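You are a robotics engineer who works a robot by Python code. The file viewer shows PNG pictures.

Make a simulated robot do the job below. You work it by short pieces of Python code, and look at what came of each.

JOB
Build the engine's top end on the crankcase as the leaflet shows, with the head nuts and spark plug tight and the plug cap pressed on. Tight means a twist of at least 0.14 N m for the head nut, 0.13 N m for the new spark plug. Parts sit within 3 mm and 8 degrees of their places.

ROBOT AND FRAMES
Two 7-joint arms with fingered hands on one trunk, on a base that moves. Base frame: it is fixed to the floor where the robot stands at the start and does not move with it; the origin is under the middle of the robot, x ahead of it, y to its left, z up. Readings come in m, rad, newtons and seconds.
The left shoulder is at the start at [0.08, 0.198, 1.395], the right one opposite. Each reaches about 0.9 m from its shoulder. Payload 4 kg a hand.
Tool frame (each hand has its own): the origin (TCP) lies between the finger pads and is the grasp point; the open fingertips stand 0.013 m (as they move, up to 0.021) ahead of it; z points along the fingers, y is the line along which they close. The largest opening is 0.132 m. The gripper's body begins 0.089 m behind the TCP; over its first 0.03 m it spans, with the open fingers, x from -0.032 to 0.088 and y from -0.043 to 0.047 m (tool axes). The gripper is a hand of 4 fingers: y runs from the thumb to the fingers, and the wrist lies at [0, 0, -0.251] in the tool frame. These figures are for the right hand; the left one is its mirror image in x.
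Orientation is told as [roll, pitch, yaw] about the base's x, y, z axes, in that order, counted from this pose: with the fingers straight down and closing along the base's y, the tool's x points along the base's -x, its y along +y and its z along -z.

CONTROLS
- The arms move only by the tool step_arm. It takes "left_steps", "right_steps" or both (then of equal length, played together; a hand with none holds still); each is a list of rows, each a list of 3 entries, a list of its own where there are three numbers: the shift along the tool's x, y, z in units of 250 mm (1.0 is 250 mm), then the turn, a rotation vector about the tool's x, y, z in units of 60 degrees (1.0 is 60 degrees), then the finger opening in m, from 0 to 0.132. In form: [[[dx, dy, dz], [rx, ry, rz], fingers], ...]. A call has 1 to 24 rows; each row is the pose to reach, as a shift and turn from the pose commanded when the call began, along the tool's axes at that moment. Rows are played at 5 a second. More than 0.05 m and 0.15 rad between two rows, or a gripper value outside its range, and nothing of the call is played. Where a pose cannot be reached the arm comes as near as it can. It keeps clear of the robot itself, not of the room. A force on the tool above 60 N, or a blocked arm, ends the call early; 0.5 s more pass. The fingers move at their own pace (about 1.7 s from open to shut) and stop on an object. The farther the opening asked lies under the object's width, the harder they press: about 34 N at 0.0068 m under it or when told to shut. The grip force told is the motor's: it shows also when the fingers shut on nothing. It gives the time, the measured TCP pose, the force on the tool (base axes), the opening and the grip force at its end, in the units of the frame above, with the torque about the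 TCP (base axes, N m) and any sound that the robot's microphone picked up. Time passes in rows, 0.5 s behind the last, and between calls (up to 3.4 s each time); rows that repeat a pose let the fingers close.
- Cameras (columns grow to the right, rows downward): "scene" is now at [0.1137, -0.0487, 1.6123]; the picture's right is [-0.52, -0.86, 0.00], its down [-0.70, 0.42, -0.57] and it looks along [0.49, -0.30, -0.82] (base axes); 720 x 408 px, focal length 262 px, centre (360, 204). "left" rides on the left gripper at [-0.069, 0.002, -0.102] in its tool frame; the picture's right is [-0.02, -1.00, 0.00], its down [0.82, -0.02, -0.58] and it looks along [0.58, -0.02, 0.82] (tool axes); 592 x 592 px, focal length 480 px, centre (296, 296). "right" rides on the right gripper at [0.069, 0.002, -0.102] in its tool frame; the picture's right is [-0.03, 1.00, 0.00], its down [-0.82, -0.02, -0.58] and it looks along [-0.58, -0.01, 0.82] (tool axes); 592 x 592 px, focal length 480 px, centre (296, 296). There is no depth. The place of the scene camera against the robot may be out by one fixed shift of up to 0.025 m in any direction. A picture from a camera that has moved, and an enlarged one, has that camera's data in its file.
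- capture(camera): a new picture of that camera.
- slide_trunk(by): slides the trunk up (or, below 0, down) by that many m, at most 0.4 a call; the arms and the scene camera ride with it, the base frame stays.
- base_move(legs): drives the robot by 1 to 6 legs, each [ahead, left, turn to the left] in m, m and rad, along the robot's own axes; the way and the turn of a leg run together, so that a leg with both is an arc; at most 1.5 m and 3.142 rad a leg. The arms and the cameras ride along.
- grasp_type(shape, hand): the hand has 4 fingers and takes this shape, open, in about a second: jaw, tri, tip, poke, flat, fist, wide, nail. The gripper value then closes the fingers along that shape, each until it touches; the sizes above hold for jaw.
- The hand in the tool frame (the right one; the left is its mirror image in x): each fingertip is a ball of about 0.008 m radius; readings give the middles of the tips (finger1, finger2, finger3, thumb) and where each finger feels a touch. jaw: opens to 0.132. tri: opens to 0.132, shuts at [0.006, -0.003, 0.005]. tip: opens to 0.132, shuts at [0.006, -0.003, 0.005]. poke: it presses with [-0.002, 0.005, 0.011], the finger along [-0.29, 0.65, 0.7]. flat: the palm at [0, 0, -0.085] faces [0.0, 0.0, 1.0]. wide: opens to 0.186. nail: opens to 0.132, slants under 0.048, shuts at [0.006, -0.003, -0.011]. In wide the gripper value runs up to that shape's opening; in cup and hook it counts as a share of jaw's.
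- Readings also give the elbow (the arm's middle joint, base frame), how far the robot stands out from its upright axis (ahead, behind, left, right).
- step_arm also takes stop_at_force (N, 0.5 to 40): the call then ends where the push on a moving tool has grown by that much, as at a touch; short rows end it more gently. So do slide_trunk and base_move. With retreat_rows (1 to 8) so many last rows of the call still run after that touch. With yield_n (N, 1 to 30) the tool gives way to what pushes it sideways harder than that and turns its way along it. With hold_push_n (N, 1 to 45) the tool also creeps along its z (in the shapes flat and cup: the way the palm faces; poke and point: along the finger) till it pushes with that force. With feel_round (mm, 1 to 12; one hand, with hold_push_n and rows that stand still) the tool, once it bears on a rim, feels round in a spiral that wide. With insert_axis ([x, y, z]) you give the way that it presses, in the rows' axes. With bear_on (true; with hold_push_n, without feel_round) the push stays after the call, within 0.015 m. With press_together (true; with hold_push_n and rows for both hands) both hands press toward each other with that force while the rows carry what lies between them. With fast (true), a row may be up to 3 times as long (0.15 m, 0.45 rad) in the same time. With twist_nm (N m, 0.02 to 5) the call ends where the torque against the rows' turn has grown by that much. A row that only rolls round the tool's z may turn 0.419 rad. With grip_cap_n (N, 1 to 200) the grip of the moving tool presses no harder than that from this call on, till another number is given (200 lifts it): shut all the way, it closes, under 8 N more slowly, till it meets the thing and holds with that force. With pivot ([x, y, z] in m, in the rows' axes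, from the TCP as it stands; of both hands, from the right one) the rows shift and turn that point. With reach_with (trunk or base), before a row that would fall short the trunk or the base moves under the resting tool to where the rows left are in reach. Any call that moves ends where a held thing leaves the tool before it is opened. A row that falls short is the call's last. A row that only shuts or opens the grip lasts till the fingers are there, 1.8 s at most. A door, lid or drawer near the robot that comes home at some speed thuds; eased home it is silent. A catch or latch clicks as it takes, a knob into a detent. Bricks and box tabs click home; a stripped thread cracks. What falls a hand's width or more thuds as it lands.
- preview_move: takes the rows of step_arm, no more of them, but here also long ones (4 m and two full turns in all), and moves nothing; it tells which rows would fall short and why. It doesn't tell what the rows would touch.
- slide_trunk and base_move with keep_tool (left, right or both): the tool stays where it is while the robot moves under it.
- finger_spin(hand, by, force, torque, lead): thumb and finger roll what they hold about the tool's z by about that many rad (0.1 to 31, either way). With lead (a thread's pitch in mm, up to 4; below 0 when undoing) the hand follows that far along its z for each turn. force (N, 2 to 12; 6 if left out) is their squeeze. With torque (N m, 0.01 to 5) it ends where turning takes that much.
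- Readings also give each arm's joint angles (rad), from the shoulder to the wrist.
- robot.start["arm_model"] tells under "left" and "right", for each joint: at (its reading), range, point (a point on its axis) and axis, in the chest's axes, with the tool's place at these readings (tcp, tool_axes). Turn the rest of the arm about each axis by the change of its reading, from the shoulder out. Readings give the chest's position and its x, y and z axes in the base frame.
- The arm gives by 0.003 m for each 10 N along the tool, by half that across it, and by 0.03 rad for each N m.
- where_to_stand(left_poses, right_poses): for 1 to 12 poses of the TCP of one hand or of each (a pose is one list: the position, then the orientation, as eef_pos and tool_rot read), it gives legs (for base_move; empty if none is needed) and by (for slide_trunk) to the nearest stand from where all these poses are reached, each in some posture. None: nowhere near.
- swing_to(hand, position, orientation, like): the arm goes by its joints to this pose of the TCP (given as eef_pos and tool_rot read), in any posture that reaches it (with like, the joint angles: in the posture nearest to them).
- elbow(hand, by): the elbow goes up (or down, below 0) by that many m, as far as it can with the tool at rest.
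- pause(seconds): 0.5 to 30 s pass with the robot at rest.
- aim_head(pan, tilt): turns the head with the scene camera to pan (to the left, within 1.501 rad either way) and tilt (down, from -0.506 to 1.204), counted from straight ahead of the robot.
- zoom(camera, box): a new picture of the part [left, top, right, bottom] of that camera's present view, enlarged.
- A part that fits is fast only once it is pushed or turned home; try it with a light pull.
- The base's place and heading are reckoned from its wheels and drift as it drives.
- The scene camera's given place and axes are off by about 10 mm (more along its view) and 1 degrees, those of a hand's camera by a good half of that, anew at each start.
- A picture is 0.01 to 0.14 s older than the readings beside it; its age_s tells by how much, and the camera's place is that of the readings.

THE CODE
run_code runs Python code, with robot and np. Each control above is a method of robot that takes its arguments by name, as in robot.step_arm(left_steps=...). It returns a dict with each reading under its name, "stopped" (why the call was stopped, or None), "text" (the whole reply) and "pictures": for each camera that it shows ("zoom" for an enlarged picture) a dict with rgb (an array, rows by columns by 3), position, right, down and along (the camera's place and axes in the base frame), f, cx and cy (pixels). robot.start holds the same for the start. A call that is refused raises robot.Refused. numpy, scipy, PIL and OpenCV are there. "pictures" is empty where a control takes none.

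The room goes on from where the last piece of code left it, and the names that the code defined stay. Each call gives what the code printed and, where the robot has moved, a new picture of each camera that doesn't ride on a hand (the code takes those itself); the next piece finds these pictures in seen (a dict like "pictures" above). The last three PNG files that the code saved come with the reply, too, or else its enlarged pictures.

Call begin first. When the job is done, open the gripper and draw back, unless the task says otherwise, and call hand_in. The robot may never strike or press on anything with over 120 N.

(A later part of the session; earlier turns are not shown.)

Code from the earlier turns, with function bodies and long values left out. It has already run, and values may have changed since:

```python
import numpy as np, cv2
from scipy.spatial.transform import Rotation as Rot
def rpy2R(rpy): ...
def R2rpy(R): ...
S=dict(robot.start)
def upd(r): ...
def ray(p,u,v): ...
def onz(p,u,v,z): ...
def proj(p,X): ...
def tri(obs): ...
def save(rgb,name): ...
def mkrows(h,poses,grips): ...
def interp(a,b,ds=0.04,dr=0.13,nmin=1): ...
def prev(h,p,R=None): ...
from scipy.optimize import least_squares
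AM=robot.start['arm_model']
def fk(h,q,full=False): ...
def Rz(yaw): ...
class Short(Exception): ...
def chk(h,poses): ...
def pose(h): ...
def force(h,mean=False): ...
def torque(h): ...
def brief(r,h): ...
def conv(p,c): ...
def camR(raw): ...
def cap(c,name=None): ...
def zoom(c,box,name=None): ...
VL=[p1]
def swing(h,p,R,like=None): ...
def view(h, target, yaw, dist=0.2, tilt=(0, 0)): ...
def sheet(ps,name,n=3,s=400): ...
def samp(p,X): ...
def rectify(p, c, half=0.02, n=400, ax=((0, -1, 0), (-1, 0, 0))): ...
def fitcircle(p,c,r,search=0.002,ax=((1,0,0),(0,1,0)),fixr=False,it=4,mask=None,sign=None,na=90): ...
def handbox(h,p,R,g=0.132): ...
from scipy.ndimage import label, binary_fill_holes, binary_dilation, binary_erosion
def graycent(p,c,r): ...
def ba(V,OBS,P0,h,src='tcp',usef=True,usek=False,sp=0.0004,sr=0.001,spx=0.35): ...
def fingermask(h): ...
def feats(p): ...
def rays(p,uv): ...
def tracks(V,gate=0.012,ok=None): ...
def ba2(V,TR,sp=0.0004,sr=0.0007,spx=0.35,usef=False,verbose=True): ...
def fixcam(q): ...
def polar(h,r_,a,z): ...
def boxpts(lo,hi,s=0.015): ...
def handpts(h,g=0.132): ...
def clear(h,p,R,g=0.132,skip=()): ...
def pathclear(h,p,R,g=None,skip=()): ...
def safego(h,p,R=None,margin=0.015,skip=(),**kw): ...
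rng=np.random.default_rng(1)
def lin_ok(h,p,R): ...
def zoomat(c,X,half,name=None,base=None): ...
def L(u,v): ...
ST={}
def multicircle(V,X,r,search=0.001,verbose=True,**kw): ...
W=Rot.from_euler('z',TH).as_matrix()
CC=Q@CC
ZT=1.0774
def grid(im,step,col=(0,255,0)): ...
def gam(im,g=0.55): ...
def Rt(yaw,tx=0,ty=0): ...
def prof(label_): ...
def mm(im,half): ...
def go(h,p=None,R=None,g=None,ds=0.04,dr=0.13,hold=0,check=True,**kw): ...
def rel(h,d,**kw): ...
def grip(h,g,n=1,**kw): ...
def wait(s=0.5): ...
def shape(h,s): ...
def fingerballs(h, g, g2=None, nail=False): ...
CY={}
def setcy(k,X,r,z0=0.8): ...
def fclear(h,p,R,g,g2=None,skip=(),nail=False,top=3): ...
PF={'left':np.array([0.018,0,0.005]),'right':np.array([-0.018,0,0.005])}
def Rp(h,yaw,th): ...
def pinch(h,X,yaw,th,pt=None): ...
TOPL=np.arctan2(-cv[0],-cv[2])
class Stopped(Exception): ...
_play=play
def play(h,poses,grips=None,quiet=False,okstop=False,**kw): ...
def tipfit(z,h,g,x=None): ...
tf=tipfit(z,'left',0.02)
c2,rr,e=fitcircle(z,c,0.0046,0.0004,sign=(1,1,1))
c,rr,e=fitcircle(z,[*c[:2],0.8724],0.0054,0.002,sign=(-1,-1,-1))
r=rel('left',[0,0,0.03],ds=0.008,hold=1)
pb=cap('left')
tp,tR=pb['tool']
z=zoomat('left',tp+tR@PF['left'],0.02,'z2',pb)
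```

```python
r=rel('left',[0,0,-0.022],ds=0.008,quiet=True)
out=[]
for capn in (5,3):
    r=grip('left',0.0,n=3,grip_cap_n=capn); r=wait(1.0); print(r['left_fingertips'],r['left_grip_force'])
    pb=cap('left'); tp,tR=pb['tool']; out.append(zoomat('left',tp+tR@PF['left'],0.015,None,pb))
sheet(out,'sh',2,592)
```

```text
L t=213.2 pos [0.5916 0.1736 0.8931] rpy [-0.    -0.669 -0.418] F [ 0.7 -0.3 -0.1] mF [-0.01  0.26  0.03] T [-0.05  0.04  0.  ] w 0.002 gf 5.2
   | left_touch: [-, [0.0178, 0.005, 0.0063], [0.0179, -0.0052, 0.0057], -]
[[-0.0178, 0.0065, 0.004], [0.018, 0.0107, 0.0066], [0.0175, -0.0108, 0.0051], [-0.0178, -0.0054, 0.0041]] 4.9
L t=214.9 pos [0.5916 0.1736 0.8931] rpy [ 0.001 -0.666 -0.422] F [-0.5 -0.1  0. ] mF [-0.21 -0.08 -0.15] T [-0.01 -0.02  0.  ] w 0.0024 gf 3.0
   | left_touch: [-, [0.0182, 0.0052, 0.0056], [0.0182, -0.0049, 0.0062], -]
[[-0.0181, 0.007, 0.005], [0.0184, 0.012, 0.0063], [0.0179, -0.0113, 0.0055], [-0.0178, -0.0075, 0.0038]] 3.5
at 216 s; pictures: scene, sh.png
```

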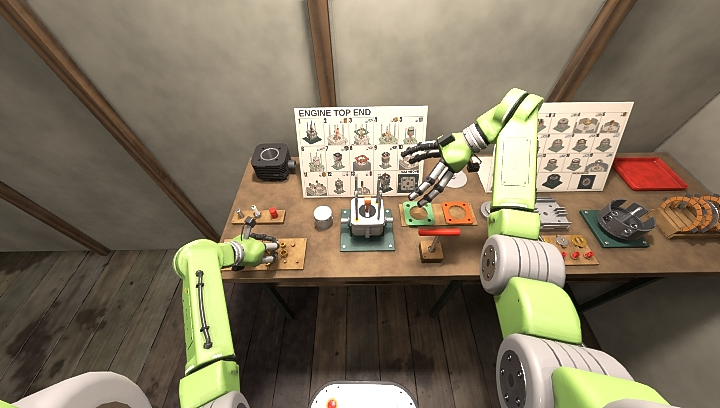

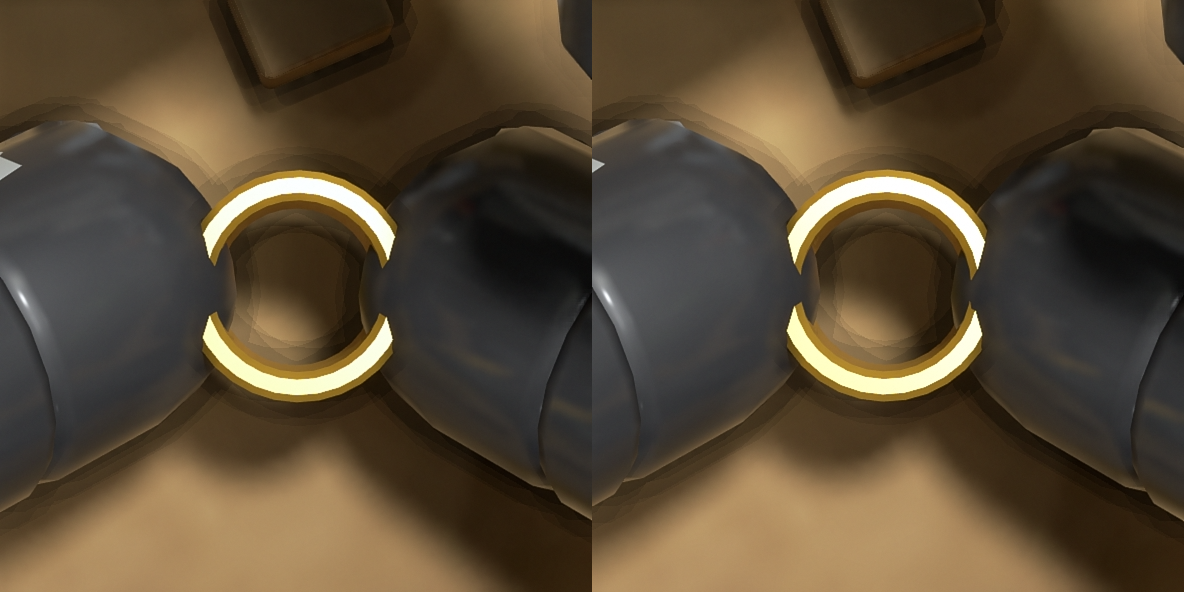

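```python
r=grip('left',0.0,grip_cap_n=5,quiet=True)
r=rel('left',[0,0,0.06],ds=0.015)
def ik(h,p,R,q0=None,chest=None,tries=1):
    cp=W.T@np.array(S['chest position']) if chest is None else chest; cR=W.T@np.array(S['chest axes']).T
    pc,Rc=cR.T@(np.array(p)-cp),cR.T@R; rg=np.array(AM[h]['range']); q0=np.array(S[h+'_joint angles'] if q0 is None else q0)
    best=None
    for t in range(tries):
        qs=np.clip(q0 if t==0 else rng.uniform(rg[:,0],rg[:,1]),rg[:,0]+0.03,rg[:,1]-0.03)
        def f(q):
            P_,A=fk(h,q); return np.r_[(P_-pc)*10,Rot.from_matrix(A.T@Rc).as_rotvec(),0.005*(q-qs)]
        so=least_squares(f,qs,bounds=(rg[:,0]+0.02,rg[:,1]-0.02),max_nfev=40); e=np.linalg.norm(so.fun[:6])
        if best is None or e<best[0]: best=(e,so.x)
        if e<0.005: break
    return best
for k in('NL','FR'):
    for yaw in np.arange(-1.6,1.01,0.26):
        low=None
        for zz in np.arange(1.09,0.965,-0.01):
            c=fclear('left',*pinch('left',[*ST[k][:2],zz],yaw,TOPL),0.014,skip=() if zz>2 else ('st'+k,))
            B=fingerballs('left',0.014); p,R=pinch('left',[*ST[k][:2],zz],yaw,TOPL); X=B[:,:3]@R.T+p; m=B[:,2]<-0.06
            own=(np.hypot(np.maximum(np.hypot(*(X[m,:2]-ST[k][:2]).T)-0.004,0),np.maximum(X[m,2]-ZT,0))-B[m,3]).min()
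            if c[0][0]<4 or own<0.006: break
            low=zz
        e,q=ik('left',*pinch('left',[*ST[k][:2],1.10],yaw,TOPL))
        print(k,round(yaw,2),low,c[0],round(own,3),'ik %.3f'%e,q.round(2))
```

```text
(cmd reset; err 0.0293 0.002)
L t=217.6 pos [0.5914 0.1733 0.9239] rpy [-0.001 -0.665 -0.42 ] F [-0.6  0.4  0.1]  T [ 0.03 -0.   -0.01] w 0.0027 gf 5.1
   | left_touch: [-, [0.0185, 0.0061, 0.0059], [0.0182, -0.005, 0.006], -] | stopped in row 4 (left hand): the arm was blocked (hand on something outside); the commanded pose is now the measured one
Traceback (most recent call last):
  File "code47", line 3, in <module>
    r=rel('left',[0,0,0.06],ds=0.015)
  File "code41", line 12, in rel
    CMD[h]=pose(h); return go(h,CMD[h][0]+np.array(d,float),**kw)
                           ~~^^^^^^^^^^^^^^^^^^^^^^^^^^^^^^^^^^^^
  File "code41", line 10, in go
    return play(h,ps_,g,**kw)
  File "code43", line 6, in play
    if r['stopped'] and not(okstop or 'stop_at_force' in kw or 'twist_nm' in kw or 'feel_round' in kw): raise Stopped(r['stopped'])
                                                                                                        ^^^^^^^^^^^^^^^^^^^^^^^^^^^
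Stopped: stopped in row 4 (left hand): the arm was blocked (hand on something outside); the commanded pose is now the measured one
at 218 s; pictures: scene
```

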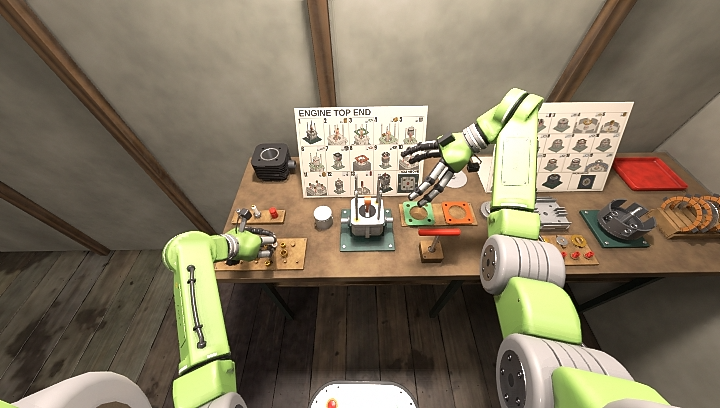

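```python
print(S['left_joint angles'],W.T@np.array(S['left_elbow']),W.T@np.array(S['chest position']))
pb=cap('left','l1')
def ik(h,p,R,q0=None,chest=None,tries=1):
    cp=W.T@np.array(S['chest position']) if chest is None else chest; cR=W.T@np.array(S['chest axes']).T
    pc,Rc=cR.T@(np.array(p)-cp),cR.T@R; rg=np.array(AM[h]['range']); rg[1,0]=-0.65; q0=np.array(S[h+'_joint angles'] if q0 is None else q0)
    best=None
    for t in range(tries):
        qs=np.clip(q0 if t==0 else rng.uniform(rg[:,0],rg[:,1]),rg[:,0]+0.03,rg[:,1]-0.03)
        def f(q):
            P_,A=fk(h,q); return np.r_[(P_-pc)*10,Rot.from_matrix(A.T@Rc).as_rotvec(),0.005*(q-qs)]
        so=least_squares(f,qs,bounds=(rg[:,0]+0.02,rg[:,1]-0.02),max_nfev=40); e=np.linalg.norm(so.fun[:6])
        if best is None or e<best[0]: best=(e,so.x)
        if e<0.005: break
    return best
print(np.array(S['chest axes']))
for k in('NL','FR'):
    for yaw in np.arange(-1.6,1.01,0.26):
        low=None
        for zz in np.arange(1.09,0.965,-0.01):
            p,R=pinch('left',[*ST[k][:2],zz],yaw,TOPL); c=fclear('left',p,R,0.014,skip=('st'+k,))
            B=fingerballs('left',0.014); X=B[:,:3]@R.T+p; m=B[:,2]<-0.06
            own=(np.hypot(np.maximum(np.hypot(*(X[m,:2]-ST[k][:2]).T)-0.004,0),np.maximum(X[m,2]-ZT,0))-B[m,3]).min()
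            if c[0][0]<4 or own<0.006: break
            low=round(zz,2)
        e,q=ik('left',*pinch('left',[*ST[k][:2],1.10],yaw,TOPL))
        print(k,round(yaw,2),low,c[0],round(own,3),'ik %.3f'%e,q.round(2))
```

```text
[0.466, -0.744, 1.344, 1.073, 0.939, -1.468, 1.082] [0.1682 0.1093 1.1278] [ 0.0749 -0.0894  1.3694]
[[ 0.9647 -0.2635 -0.0025]
 [ 0.2635  0.9647 -0.0001]
 [ 0.0024 -0.0005  1.    ]]
NL -1.6 1.03 (1.0, 'stFL') 0.031 ik 0.000 [-0.05  0.1   1.43  0.41  1.54 -2.31  1.14]
NL -1.34 1.02 (-1.8, 'rod') 0.027 ik 0.000 [-0.07 -0.1   1.53  0.58  1.37 -2.14  1.27]
NL -1.08 1.02 (-1.0, 'rod') 0.027 ik 0.000 [-0.11 -0.27  1.6   0.73  1.17 -1.97  1.42]
NL -0.82 1.02 (2.7, 'rod') 0.027 ik 0.000 [-0.18 -0.4   1.64  0.85  0.94 -1.84  1.63]
NL -0.56 1.02 (-1.7, 'rod') 0.027 ik 0.000 [-0.27 -0.48  1.64  0.95  0.7  -1.76  1.89]
NL -0.3 1.02 (-1.8, 'rod') 0.027 ik 0.000 [-0.37 -0.48  1.63  0.97  0.48 -1.75  2.2 ]
NL -0.04 1.03 (1.4, 'stNR') 0.031 ik 0.000 [-0.46 -0.42  1.58  0.96  0.3  -1.83  2.53]
NL 0.22 1.02 (3.7, 'rod') 0.027 ik 0.000 [-0.54 -0.3   1.53  0.89  0.18 -1.96  2.87]
NL 0.48 1.06 (-1.1, 'stNR') 0.05 ik 0.161 [-0.56 -0.31  1.64  0.72  0.1  -1.92  2.98]
NL 0.74 1.06 (2.7, 'stNR') 0.05 ik 0.413 [-0.55 -0.34  1.64  0.74  0.08 -1.9   2.98]
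NL 1.0 1.04 (-1.1, 'stNR') 0.037 ik 0.667 [-0.54 -0.36  1.64  0.77  0.07 -1.88  2.98]
FR -1.6 1.03 (1.3, 'stNR') 0.031 ik 0.000 [-0.16  0.52  1.    0.38  1.41 -2.14  1.07]
FR -1.34 1.02 (-1.5, 'stFL') 0.027 ik 0.000 [-0.18  0.31  1.17  0.48  1.25 -1.99  1.24]
FR -1.08 1.06 (-1.2, 'stNR') 0.05 ik 0.000 [-0.22  0.14  1.29  0.58  1.06 -1.85  1.43]
FR -0.82 1.06 (3.1, 'stNR') 0.05 ik 0.000 [-0.28  0.02  1.37  0.66  0.84 -1.74  1.66]
FR -0.56 1.06 (-1.4, 'stFL') 0.05 ik 0.000 [-0.36 -0.04  1.39  0.71  0.61 -1.68  1.93]
FR -0.3 1.06 (3.8, 'stFL') 0.05 ik 0.000 [-0.44 -0.03  1.37  0.74  0.41 -1.7   2.24]
FR -0.04 1.03 (1.0, 'stFL') 0.031 ik 0.000 [-0.52  0.04  1.31  0.72  0.24 -1.77  2.57]
FR 0.22 1.04 (3.9, 'rod') 0.037 ik 0.000 [-0.58  0.16  1.21  0.67  0.13 -1.89  2.9 ]
FR 0.48 1.04 (1.7, 'rod') 0.037 ik 0.178 [-0.58  0.2   1.57  0.05  0.01 -1.69  2.98]
FR 0.74 1.05 (-0.8, 'stNR') 0.044 ik 0.431 [-0.56  0.19  1.59  0.05  0.04 -1.69  2.98]
FR 1.0 1.06 (-1.3, 'stNR') 0.05 ik 0.685 [-0.54  0.16  1.62  0.05  0.07 -1.68  2.98]
at 218 s; pictures: l1.png
```

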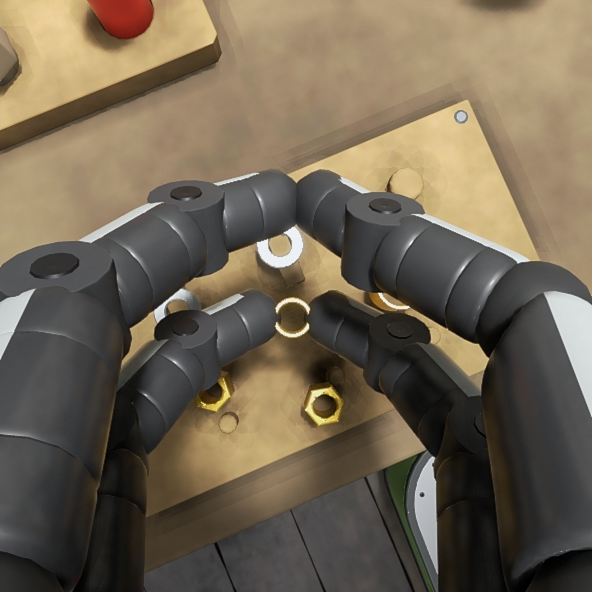

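```python
r=go('right',[0.668,-0.26,1.10],quiet=True)
r=go('left',*pinch('left',[0.63,0.17,0.95],-0.5,0.62),ds=0.015)
print(S['left_joint angles'])
r=go('left',*pinch('left',[0.68,0.10,1.05],-0.82,TOPL),ds=0.025); print(S['left_joint angles'])
r=go('left',*pinch('left',[0.66,0.02,1.125],-0.82,TOPL),ds=0.025); print(S['left_joint angles'])
r=go('left',*pinch('left',[*ST['NL'][:2],1.11],-0.82,TOPL),ds=0.02,hold=2); print(S['left_joint angles'])
wait(0.5)
pb=cap('left'); tp,tR=pb['tool']; z=zoomat('left',tp+tR@PF['left'],0.015,'z1',pb)
pr=cap('right'); zr=zoomat('right',ST['NL']+[0,0,0.015],0.03,None,pr); save(zr['rgb'][::-1,::-1],'z2.png')
```

```text
L t=220.3 pos [0.6403 0.1659 0.9653] rpy [ 0.004 -0.62  -0.495] F [-0.3  0.3 -0.4]  T [0.02 0.01 0.02] w 0.0027 gf 5.1
   | left_touch: [-, [0.0174, 0.0058, 0.0065], [0.0183, -0.0056, 0.0056], -]
[0.391, -0.524, 1.398, 0.902, 0.944, -1.616, 1.201]
L t=222.0 pos [0.6867 0.0911 1.0648] rpy [-0.002 -0.664 -0.82 ] F [ 0.4  0.2 -0.6]  T [ 0.01 -0.03  0.  ] w 0.0027 gf 4.7
   | left_touch: [-, [0.0184, 0.0066, 0.0061], [0.0177, -0.0056, 0.0054], -]
[0.271, -0.22, 1.482, 0.672, 1.182, -1.904, 1.234]
L t=224.0 pos [0.6672 0.0124 1.1413] rpy [-0.001 -0.664 -0.82 ] F [ 0.5 -0.8 -0.2]  T [ 0.   -0.02 -0.01] w 0.0027 gf 5.3
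   | left_touch: [-, [0.018, 0.006, 0.0057], [0.0175, -0.005, 0.0047], -]
[0.093, -0.307, 1.688, 0.731, 1.161, -2.004, 1.513]
L t=225.7 pos [ 0.6454 -0.0916  1.1246] rpy [-0.001 -0.664 -0.82 ] F [0.4 0.3 0.6] mF [ 0.19 -0.38 -0.22] T [ 0.02 -0.03  0.  ] w 0.0027 gf 4.7
   | left_touch: [-, [0.0191, 0.0049, 0.0059], [0.0175, -0.005, 0.0044], -]
[-0.175, -0.401, 1.676, 0.826, 0.949, -1.854, 1.642]
at 226 s; pictures: scene, z1.png, z2.png
```

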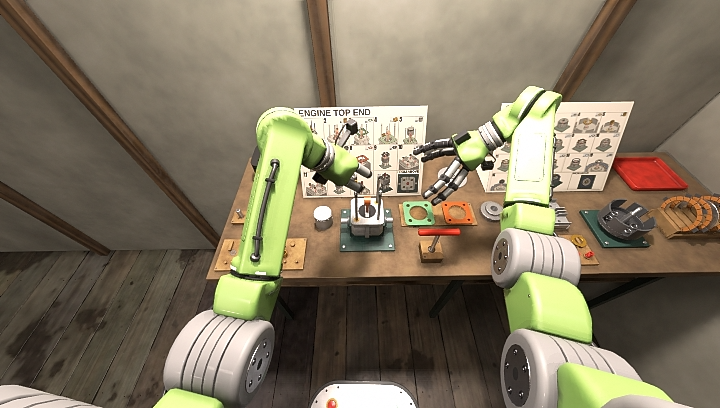

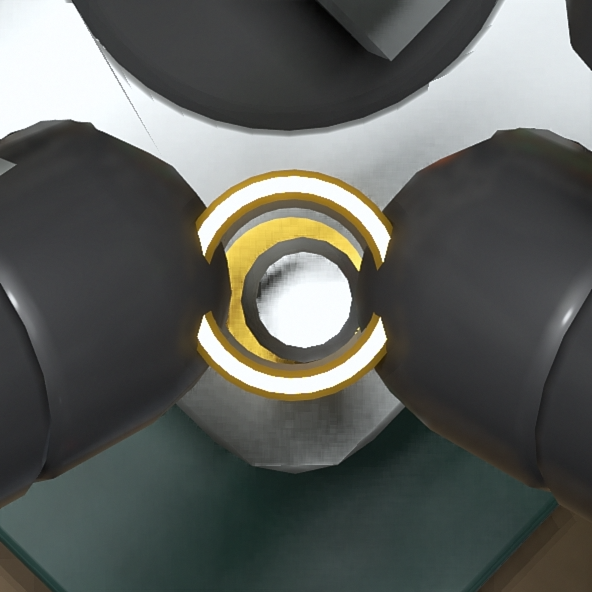

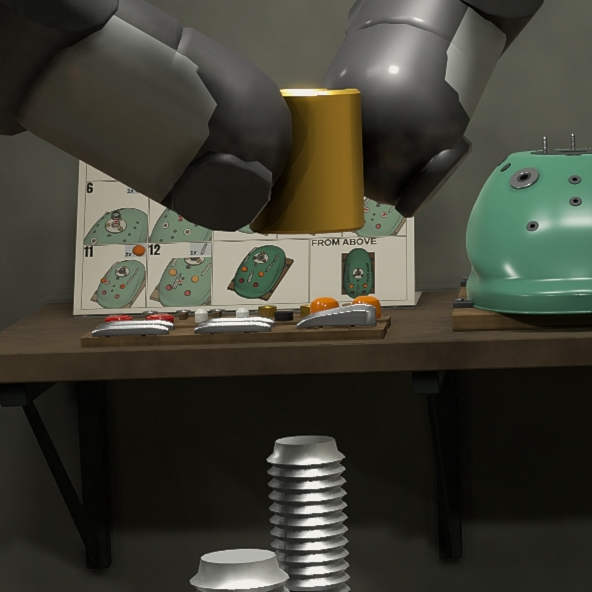

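```python
def brightcent(p,X,half=0.005,frac=0.6):
    n=200; I=rectify(p,X,half,n).min(2); m=I>frac*np.percentile(I,97)
    L_,nl=label(m); best=max(range(1,nl+1),key=lambda i:(L_==i).sum()*(1 if np.hypot(*(np.argwhere(L_==i).mean(0)-n/2))<n*0.35 else 0.01))
    yy,xx=np.nonzero(binary_fill_holes(L_==best))
    return np.array(X)+np.array([0,-1,0])*((xx.mean()+.5)/n*2-1)*half+np.array([-1,0,0])*((yy.mean()+.5)/n*2-1)*half
def sleeve_off(k,name='z1'):
    pb=cap('left'); tp,tR=pb['tool']; c0=tp+tR@PF['left']; z=zoomat('left',c0,0.015,name,pb)
    ay=np.arctan2(tR[1,1],tR[0,1])
    c,rr,e=fitcircle(z,c0+[0,0,0.0035],0.0054,0.0015,sign=(-1,-1,-1),mask=lambda t:np.abs(np.cos(t-ay))<0.75)
    s=brightcent(z,[*c[:2],ZT],0.004); s,rs,es=fitcircle(z,s,0.003,0.0008,sign=(-1,-1,-1))
    print('sleeve',c,rr,'stud',s,rs,es,'off mm',(s-c)[:2]*1e3,'nadir',(z['position']-c)[:2]*1e3)
    return (s-c)*[1,1,0]
d=sleeve_off('NL')
r=rel('left',d+[0,0,-0.016],ds=0.005,hold=1,stop_at_force=3); wait(0.5)
d=sleeve_off('NL')
pr=cap('right'); zr=zoomat('right',ST['NL']+[0,0,0.005],0.03,None,pr); save(zr['rgb'][::-1,::-1],'z2.png')
```

```text
sleeve [ 0.6382 -0.0827  1.1133] 0.0054076587210262934 stud [ 0.637  -0.0827  1.0774] 0.0029840567325469646 1.1626164517963412e-05 off mm [-1.2449 -0.0118] nadir [0.335  0.7857]
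L t=227.7 pos [ 0.6455 -0.0904  1.1076] rpy [ 0.003 -0.672 -0.824] F [-0.2 -1.1  0.4]  T [-0.01  0.04  0.  ] w 0.0027 gf 4.5
   | left_touch: [-, [0.0179, 0.0063, 0.0063], [0.0183, -0.0054, 0.0048], -]
sleeve [ 0.6385 -0.0826  1.0961] 0.005404516686247632 stud [ 0.6376 -0.0832  1.0774] 0.0029751988457277943 1.1181929602043648e-05 off mm [-0.8894 -0.6179] nadir [-0.7599  1.1081]
at 228 s; pictures: scene, z1.png, z2.png
```

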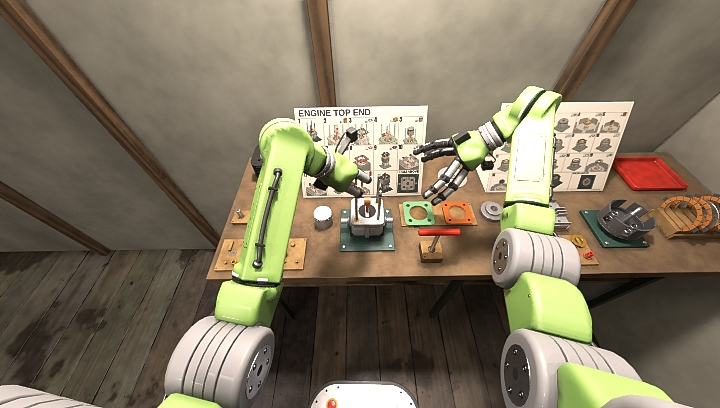

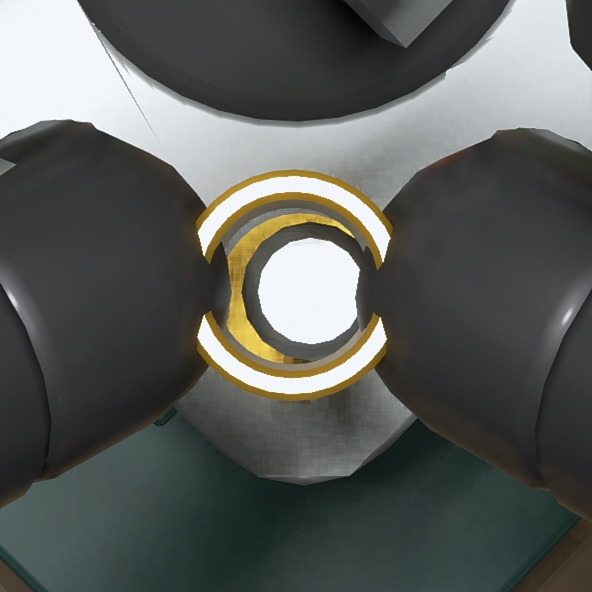

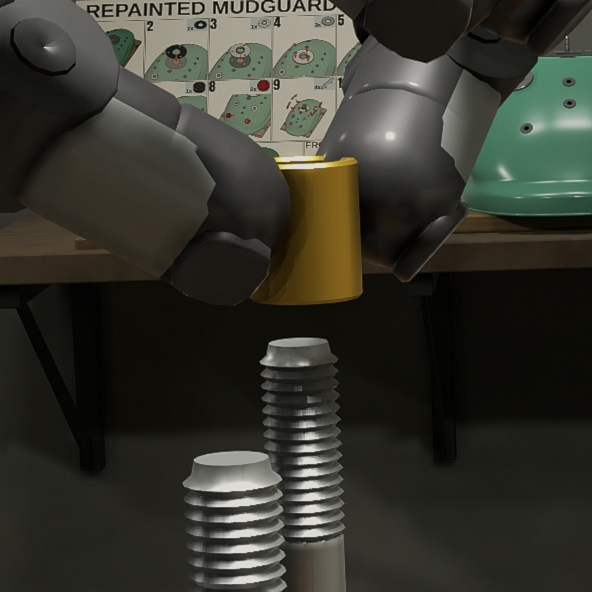

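```python
for i in range(4):
    r=rel('left',d,hold=1,quiet=True); wait(0.5); print(pose('left')[0],R2rpy(pose('left')[1]))
    d=sleeve_off('NL')
    if np.linalg.norm(d)<0.0004: break
```

```text
[ 0.6424 -0.0904  1.1091] [ 0.003  -0.672  -0.8235]
sleeve [ 0.6356 -0.0827  1.0976] 0.005404919017936463 stud [ 0.6358 -0.0825  1.0774] 0.002991168032515272 1.0863132194650111e-05 off mm [0.1291 0.1769] nadir [-0.7539  1.0384]
at 229 s; pictures: scene, z1.png
```

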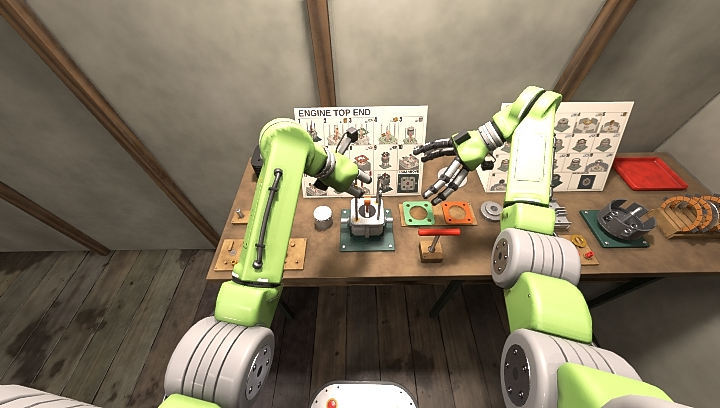

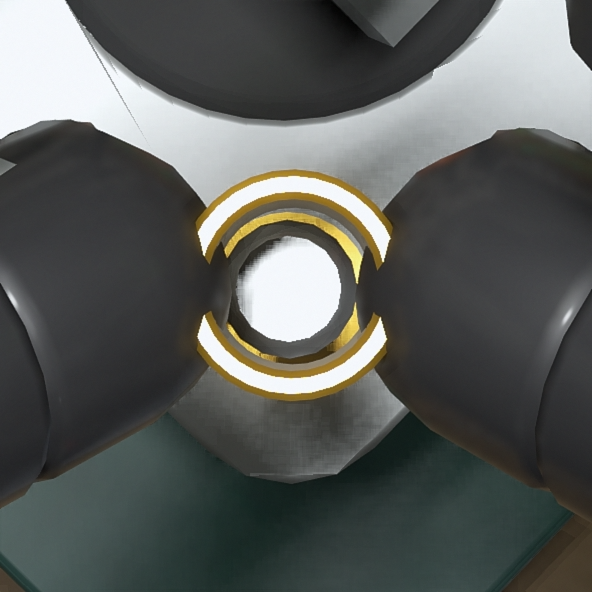

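```python
def side(X,half=0.03,name='z2',cam='right'):
    zr=zoomat(cam,X,half); 
    if name: save(zr['rgb'][::-1,::-1] if zr['down'][2]>0 else zr['rgb'],name+'.png')
    return zr
r=rel('left',[0,0,-0.011],ds=0.002,hold=1,stop_at_force=3); wait(0.5); print(force('left',True))
d=sleeve_off('NL'); zr=side(ST['NL'])
```

```text
L t=230.8 pos [ 0.643  -0.0908  1.0973] rpy [ 0.003 -0.672 -0.824] F [-0.2  0.1 -0.4]  T [ 0.   -0.05 -0.02] w 0.0027 gf 4.4
   | left_touch: [-, [0.0183, 0.0056, 0.0064], [0.0182, -0.0047, 0.0053], -]
[-0.0585 -0.1884  0.21  ]
sleeve [ 0.6363 -0.0829  1.0861] 0.005409152071337251 stud [ 0.6369 -0.083   1.0774] 0.00298294678288535 1.1109134113417886e-05 off mm [ 0.5843 -0.095 ] nadir [-0.7251  1.2747]
at 231 s; pictures: scene, z1.png, z2.png
```

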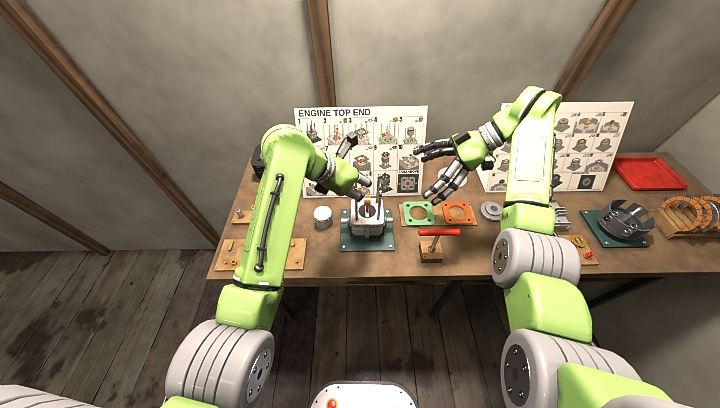

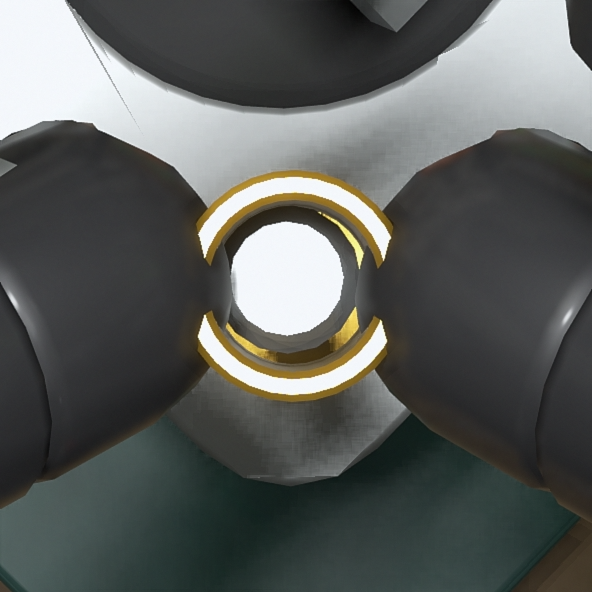

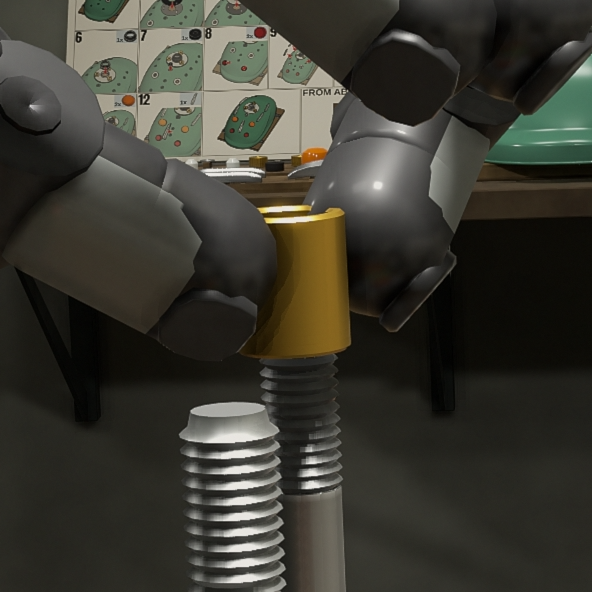

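```python
r=rel('left',[0.0004,0,-0.002],quiet=True)
r=grip('left',0.009,n=4); r=wait(0.5); print(r['left_fingertips'])
pb=cap('left'); tp,tR=pb['tool']; z=zoomat('left',tp+tR@PF['left'],0.015,'z1',pb)
r=rel('left',[0,0,-0.02],ds=0.003,hold=1,stop_at_force=5)
zr=side(ST['NL']-[0,0,0.02],0.05)
```

```text
L t=233.4 pos [ 0.6438 -0.093   1.0957] rpy [ 0.003 -0.672 -0.824] F [0.5 1.4 0.5] mF [-0.05  0.26 -0.67] T [-0.01 -0.01  0.06] w 0.0091 gf 0.1
[[-0.0182, 0.0118, 0.0052], [0.0178, 0.013, 0.0052], [0.0188, -0.013, 0.0065], [-0.018, -0.0127, 0.0043]]
L t=236.2 pos [ 0.643  -0.0907  1.0755] rpy [ 0.003 -0.672 -0.824] F [-0.3  0.5  0.7]  T [-0.06 -0.02 -0.01] w 0.0086 gf 0.1
   | left_touch: [-, [0.0181, 0.0047, 0.0056], [0.0191, -0.0063, 0.0051], -]
at 236 s; pictures: scene, z1.png, z2.png
```

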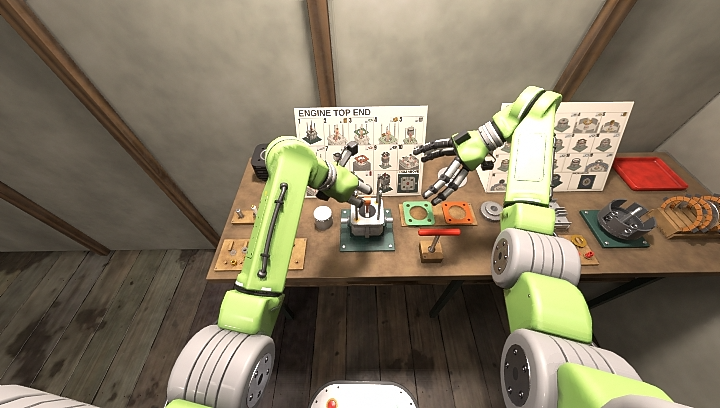

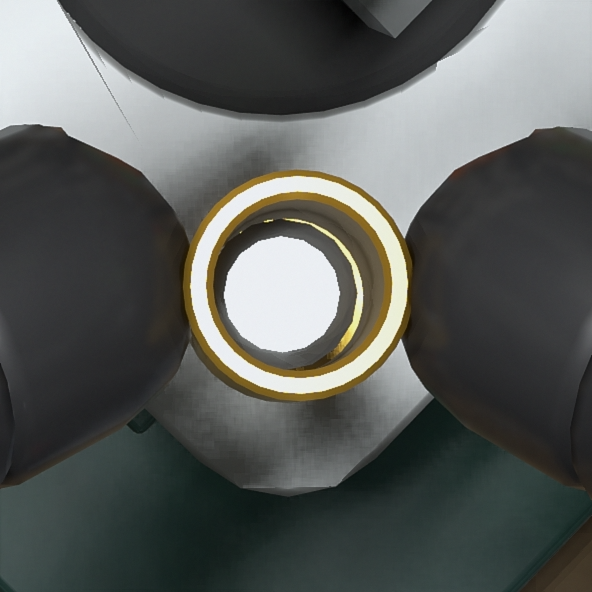

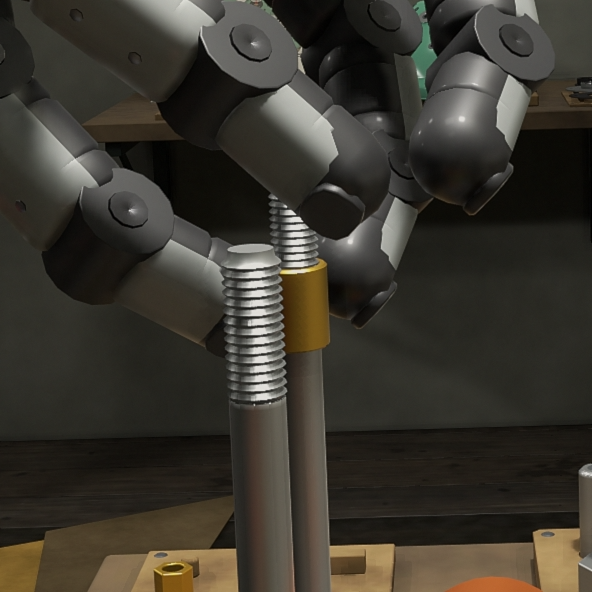

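```python
r=rel('left',[0,0,-0.035],ds=0.004,hold=1,stop_at_force=5)
r=grip('left',0.02,n=3); wait(0.5)
r=rel('left',[0,0,0.095],ds=0.01,stop_at_force=6)
zr=side([CC[0],CC[1],1.0],0.08)
z=zoom('scene',[335,170,400,240],'z1')
```

```text
L t=238.6 pos [ 0.6445 -0.0907  1.0405] rpy [ 0.005 -0.672 -0.824] F [-0.  -0.8 -0.7]  T [0.   0.   0.02] w 0.0087 gf 0.0
   | left_touch: [-, [0.0176, 0.0049, 0.0045], [0.0187, -0.0053, 0.0058], -]
L t=239.8 pos [ 0.6444 -0.0907  1.0406] rpy [ 0.003 -0.672 -0.824] F [-0.1  0.6  0.3] mF [-0.04  0.24 -0.1 ] T [-0.01  0.01  0.  ] w 0.02 gf 0.0
L t=244.5 pos [ 0.6437 -0.0902  1.1352] rpy [ 0.005 -0.672 -0.824] F [0.2 0.7 0.7]  T [-0.   -0.03 -0.01] w 0.02 gf 0.0
at 245 s; pictures: scene, z2.png, z1.png
```

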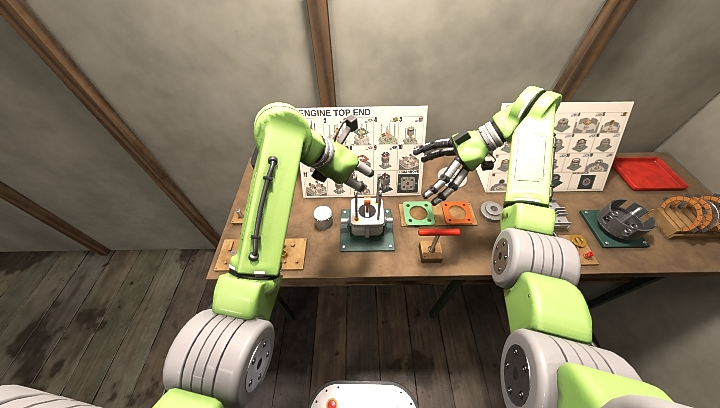

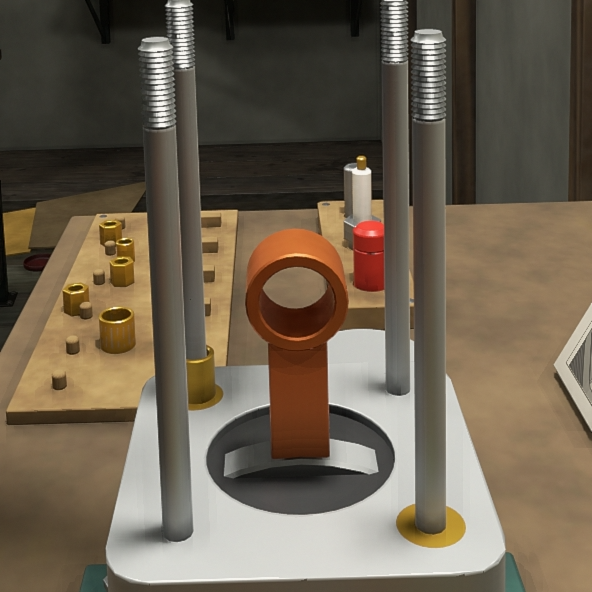

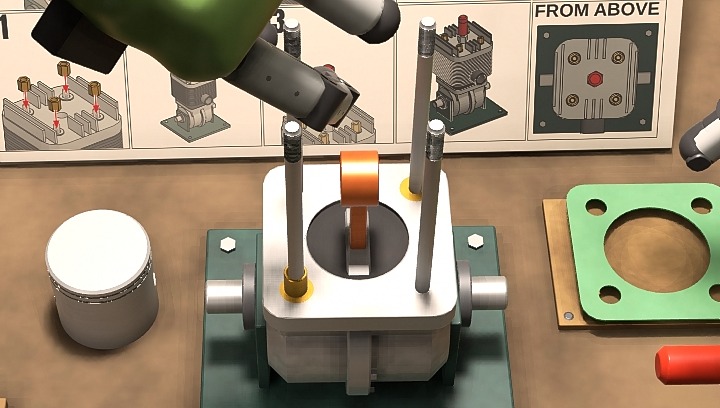

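```python
del CY['slB']
r=go('left',*pinch('left',[0.66,0.03,1.125],-0.82,TOPL),ds=0.025,quiet=True)
r=go('left',*pinch('left',[0.66,0.20,1.0],-0.6,TOPL),ds=0.025,quiet=True)
X=np.array([0.5668,0.248,0.8724])
r=go('left',*pinch('left',[0.60,0.245,0.925],-0.48,TOPL),ds=0.02,quiet=True)
r=go('left',*pinch('left',[*X[:2],0.895],-0.48,TOPL),ds=0.015,g=0.019,hold=2); wait(0.5); print(S['left_joint angles'])
def ringoff(X,r_,name='z1',half=0.025,search=0.003,h='left',pt=None,**kw):
    pb=cap(h); z=zoomat(h,X,half,name,pb); tp,tR=z['tool']
    kw.setdefault('sign',(-1,-1,-1))
    c,rr,e=fitcircle(z,X,r_,search,fixr=True,**kw); c,rr,e=fitcircle(z,c,r_,0.0006,**kw)
    # depth from the known radius
    c2=z['position']+(c-z['position'])*r_/rr
    d=c2-(tp+tR@(PF[h] if pt is None else pt)); print('ring',c,'r %.2f e %.3f'%(rr*1e3,e*1e3),'by size',c2,'off mm',d*1e3)
    return c2,d
X,d=ringoff(X,0.005407)
```

```text
L t=252.0 pos [0.5758 0.2429 0.9107] rpy [-0.005 -0.667 -0.48 ] F [ 0.7 -0.  -0.2] mF [ 0.11 -0.16 -0.22] T [-0.02  0.03  0.  ] w 0.0189 gf 0.1
[0.682, -0.597, 1.311, 0.916, 1.094, -1.616, 0.874]
ring [0.5667 0.2484 0.8724] r 5.42 e 0.007 by size [0.5667 0.2484 0.8727] off mm [  0.377    0.5069 -23.1347]
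at 253 s; pictures: scene, z1.png
```

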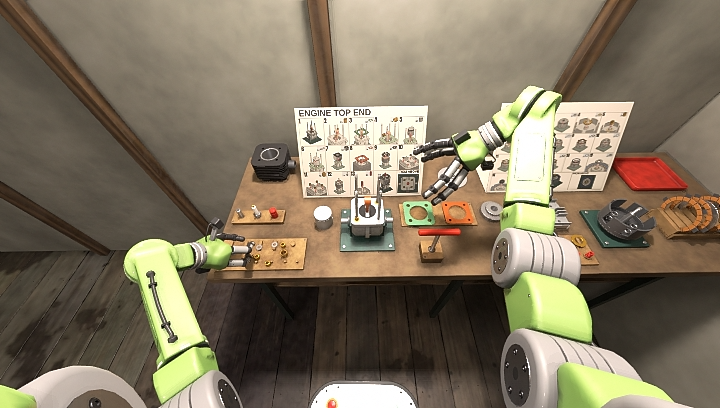

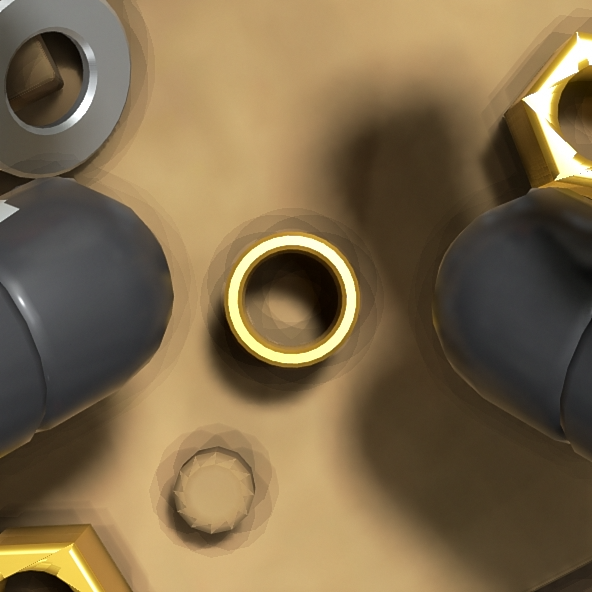

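```python
r=rel('left',d+[0,0,0.002],ds=0.005,stop_at_force=4,hold=1,quiet=True); wait(0.5)
X,d=ringoff(X,0.005407)
r=rel('left',d+[0,0,-0.0035],ds=0.005,stop_at_force=4,hold=1); wait(0.5)
X,d=ringoff(X,0.005407)
if np.linalg.norm(d[:2])>0.0008:
    r=rel('left',d*[1,1,0],hold=1); wait(0.5); X,d=ringoff(X,0.005407)
r=grip('left',0.0,grip_cap_n=5); r=wait(0.8); brief(r,'left')
r=rel('left',[0,0,0.025],ds=0.008,hold=1)
pb=cap('left','l1'); tp,tR=pb['tool']; z=zoomat('left',tp+tR@PF['left'],0.02,'z2',pb)
```

```text
ring [0.567  0.2479 0.8727] r 5.39 e 0.008 by size [0.567  0.2479 0.8724] off mm [-0.0347  0.1077 -1.9827]
L t=255.3 pos [0.577  0.2431 0.8835] rpy [-0.004 -0.665 -0.478] F [0.9 0.5 1.4]  T [ 0.   -0.01  0.  ] w 0.0189 gf 0.1
   | left_touch: [-, [0.023, 0.0166, 0.0145], -, -]
ring [0.5671 0.2477 0.8724] r 5.39 e 0.008 by size [0.5671 0.2477 0.8719] off mm [ 0.0415 -0.002   3.8974]
L t=257.1 pos [0.577  0.2429 0.8833] rpy [-0.004 -0.665 -0.478] F [-1.2 -0.6  1. ] mF [ 0.16 -0.17  0.5 ] T [-0.    0.02  0.02] w 0.0002 gf 5.4
   | left_touch: [-, [0.018, 0.0052, 0.0064], [0.0184, -0.0064, 0.0051], -]
L t=257.9 pos [0.5769 0.2429 0.8833] rpy [-0.004 -0.665 -0.478] F [-0.8  0.1  0.9] mF [0.3  0.07 0.26] T [ 0.03 -0.01  0.01] w 0.0002 gf 5.3
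   | left_touch: [-, [0.019, 0.0063, 0.0059], [0.019, -0.0054, 0.0054], -]
L t=259.0 pos [0.5763 0.2429 0.9093] rpy [-0.002 -0.665 -0.479] F [-0.6 -1.2 -0.3]  T [ 0.02 -0.03  0.01] w 0.0002 gf 4.8
   | left_touch: [-, [0.0186, 0.0058, 0.007], [0.0186, -0.0052, 0.0049], -]
at 259 s; pictures: scene, z1.png, l1.png, z2.png
```

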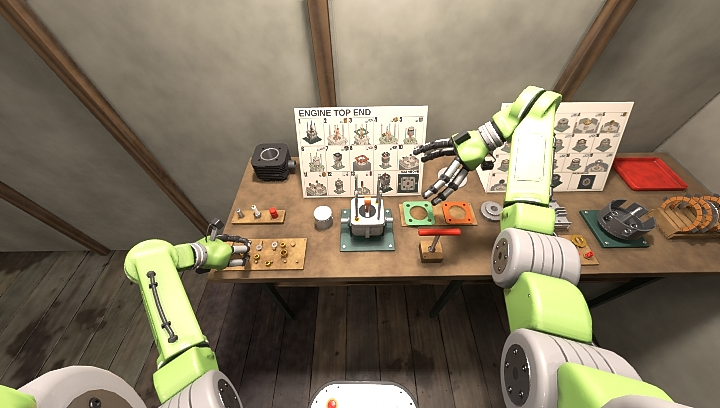

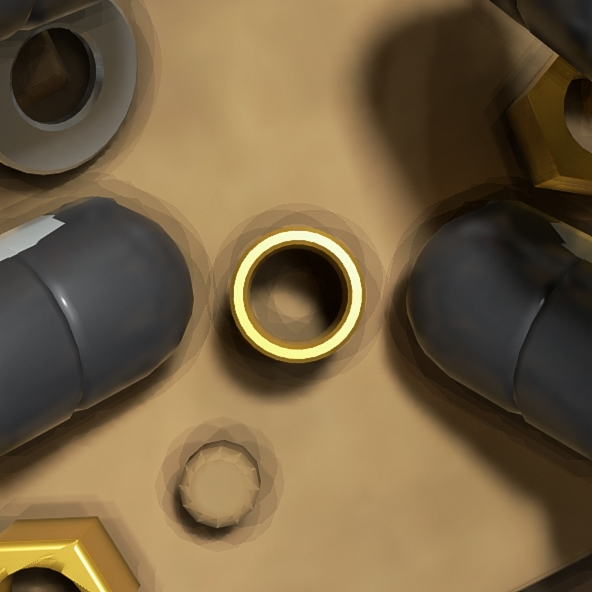

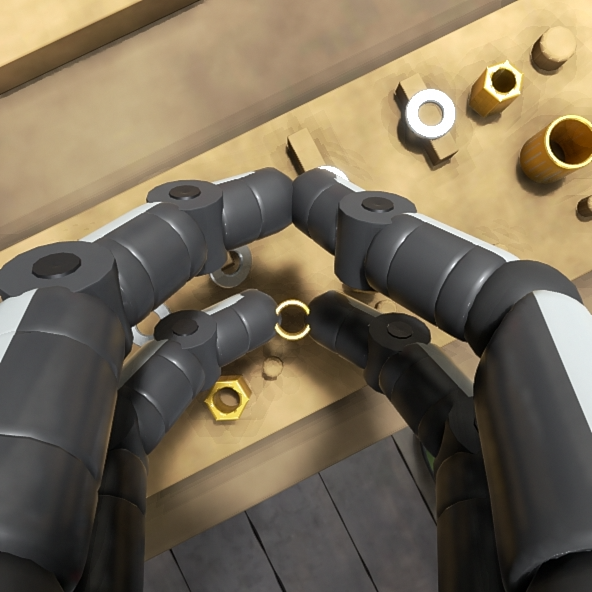

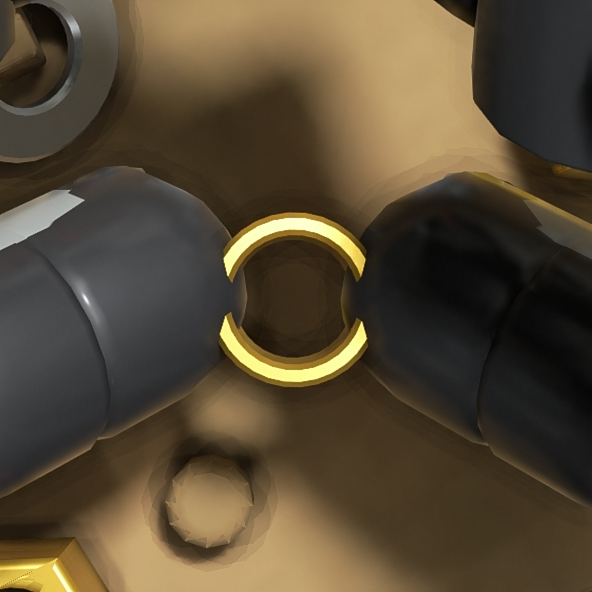

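```python
del CY['slA']
r=go('left',*pinch('left',[0.62,0.24,0.95],-0.6,TOPL),ds=0.015,quiet=True)
r=go('left',*pinch('left',[0.68,0.10,1.06],-1.0,TOPL),ds=0.025,quiet=True)
r=go('left',*pinch('left',[0.69,0.0,1.125],-1.38,TOPL),ds=0.025,quiet=True)
r=go('left',*pinch('left',[*ST['FR'][:2],1.125],-1.38,TOPL),ds=0.02,quiet=True)
r=go('left',*pinch('left',[*ST['FR'][:2],1.098],-1.38,TOPL),ds=0.01,hold=2); wait(0.5); print(S['left_joint angles'])
d=sleeve_off('FR')
for i in range(4):
    r=rel('left',d+[0,0,-0.005*(i==0)],hold=1,quiet=True); wait(0.5)
    d=sleeve_off('FR')
    if np.linalg.norm(d)<0.0004: break
zr=side(ST['FR'])
for zz in(1.04,1.03,1.02): print(zz,fclear('left',*pinch('left',[*ST['FR'][:2],zz],-1.38,TOPL),0.02,skip=('stFR',)))
```

```text
L t=269.0 pos [ 0.7007 -0.1557  1.1117] rpy [-0.001 -0.668 -1.382] F [-0.3 -0.6  0.5] mF [ 0.18 -0.11 -0.47] T [-0.02  0.04  0.  ] w 0.0002 gf 5.0
   | left_touch: [-, [0.0176, 0.0061, 0.006], [0.019, -0.0044, 0.0054], -]
[-0.169, 0.316, 1.248, 0.339, 1.248, -1.953, 1.145]
sleeve [ 0.699  -0.1448  1.1007] 0.005409138700913851 stud [ 0.6988 -0.1455  1.0774] 0.0029904889971849344 1.514818601582621e-05 off mm [-0.237  -0.6633] nadir [0.5308 0.2687]
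sleeve [ 0.6981 -0.145   1.0952] 0.005410287516807344 stud [ 0.6981 -0.1451  1.0774] 0.0029886214601828336 1.664400861342557e-05 off mm [-0.0222 -0.1153] nadir [0.517  0.2548]
1.04 [(6.1, 'stNR'), (20.1, 'rod'), (21.3, 'stNL')]
1.03 [(6.1, 'stNR'), (15.1, 'rod'), (15.1, 'stFL')]
1.02 [(2.0, 'stNR'), (8.1, 'stFL'), (9.5, 'rod')]
at 271 s; pictures: scene, z1.png, z2.png
```

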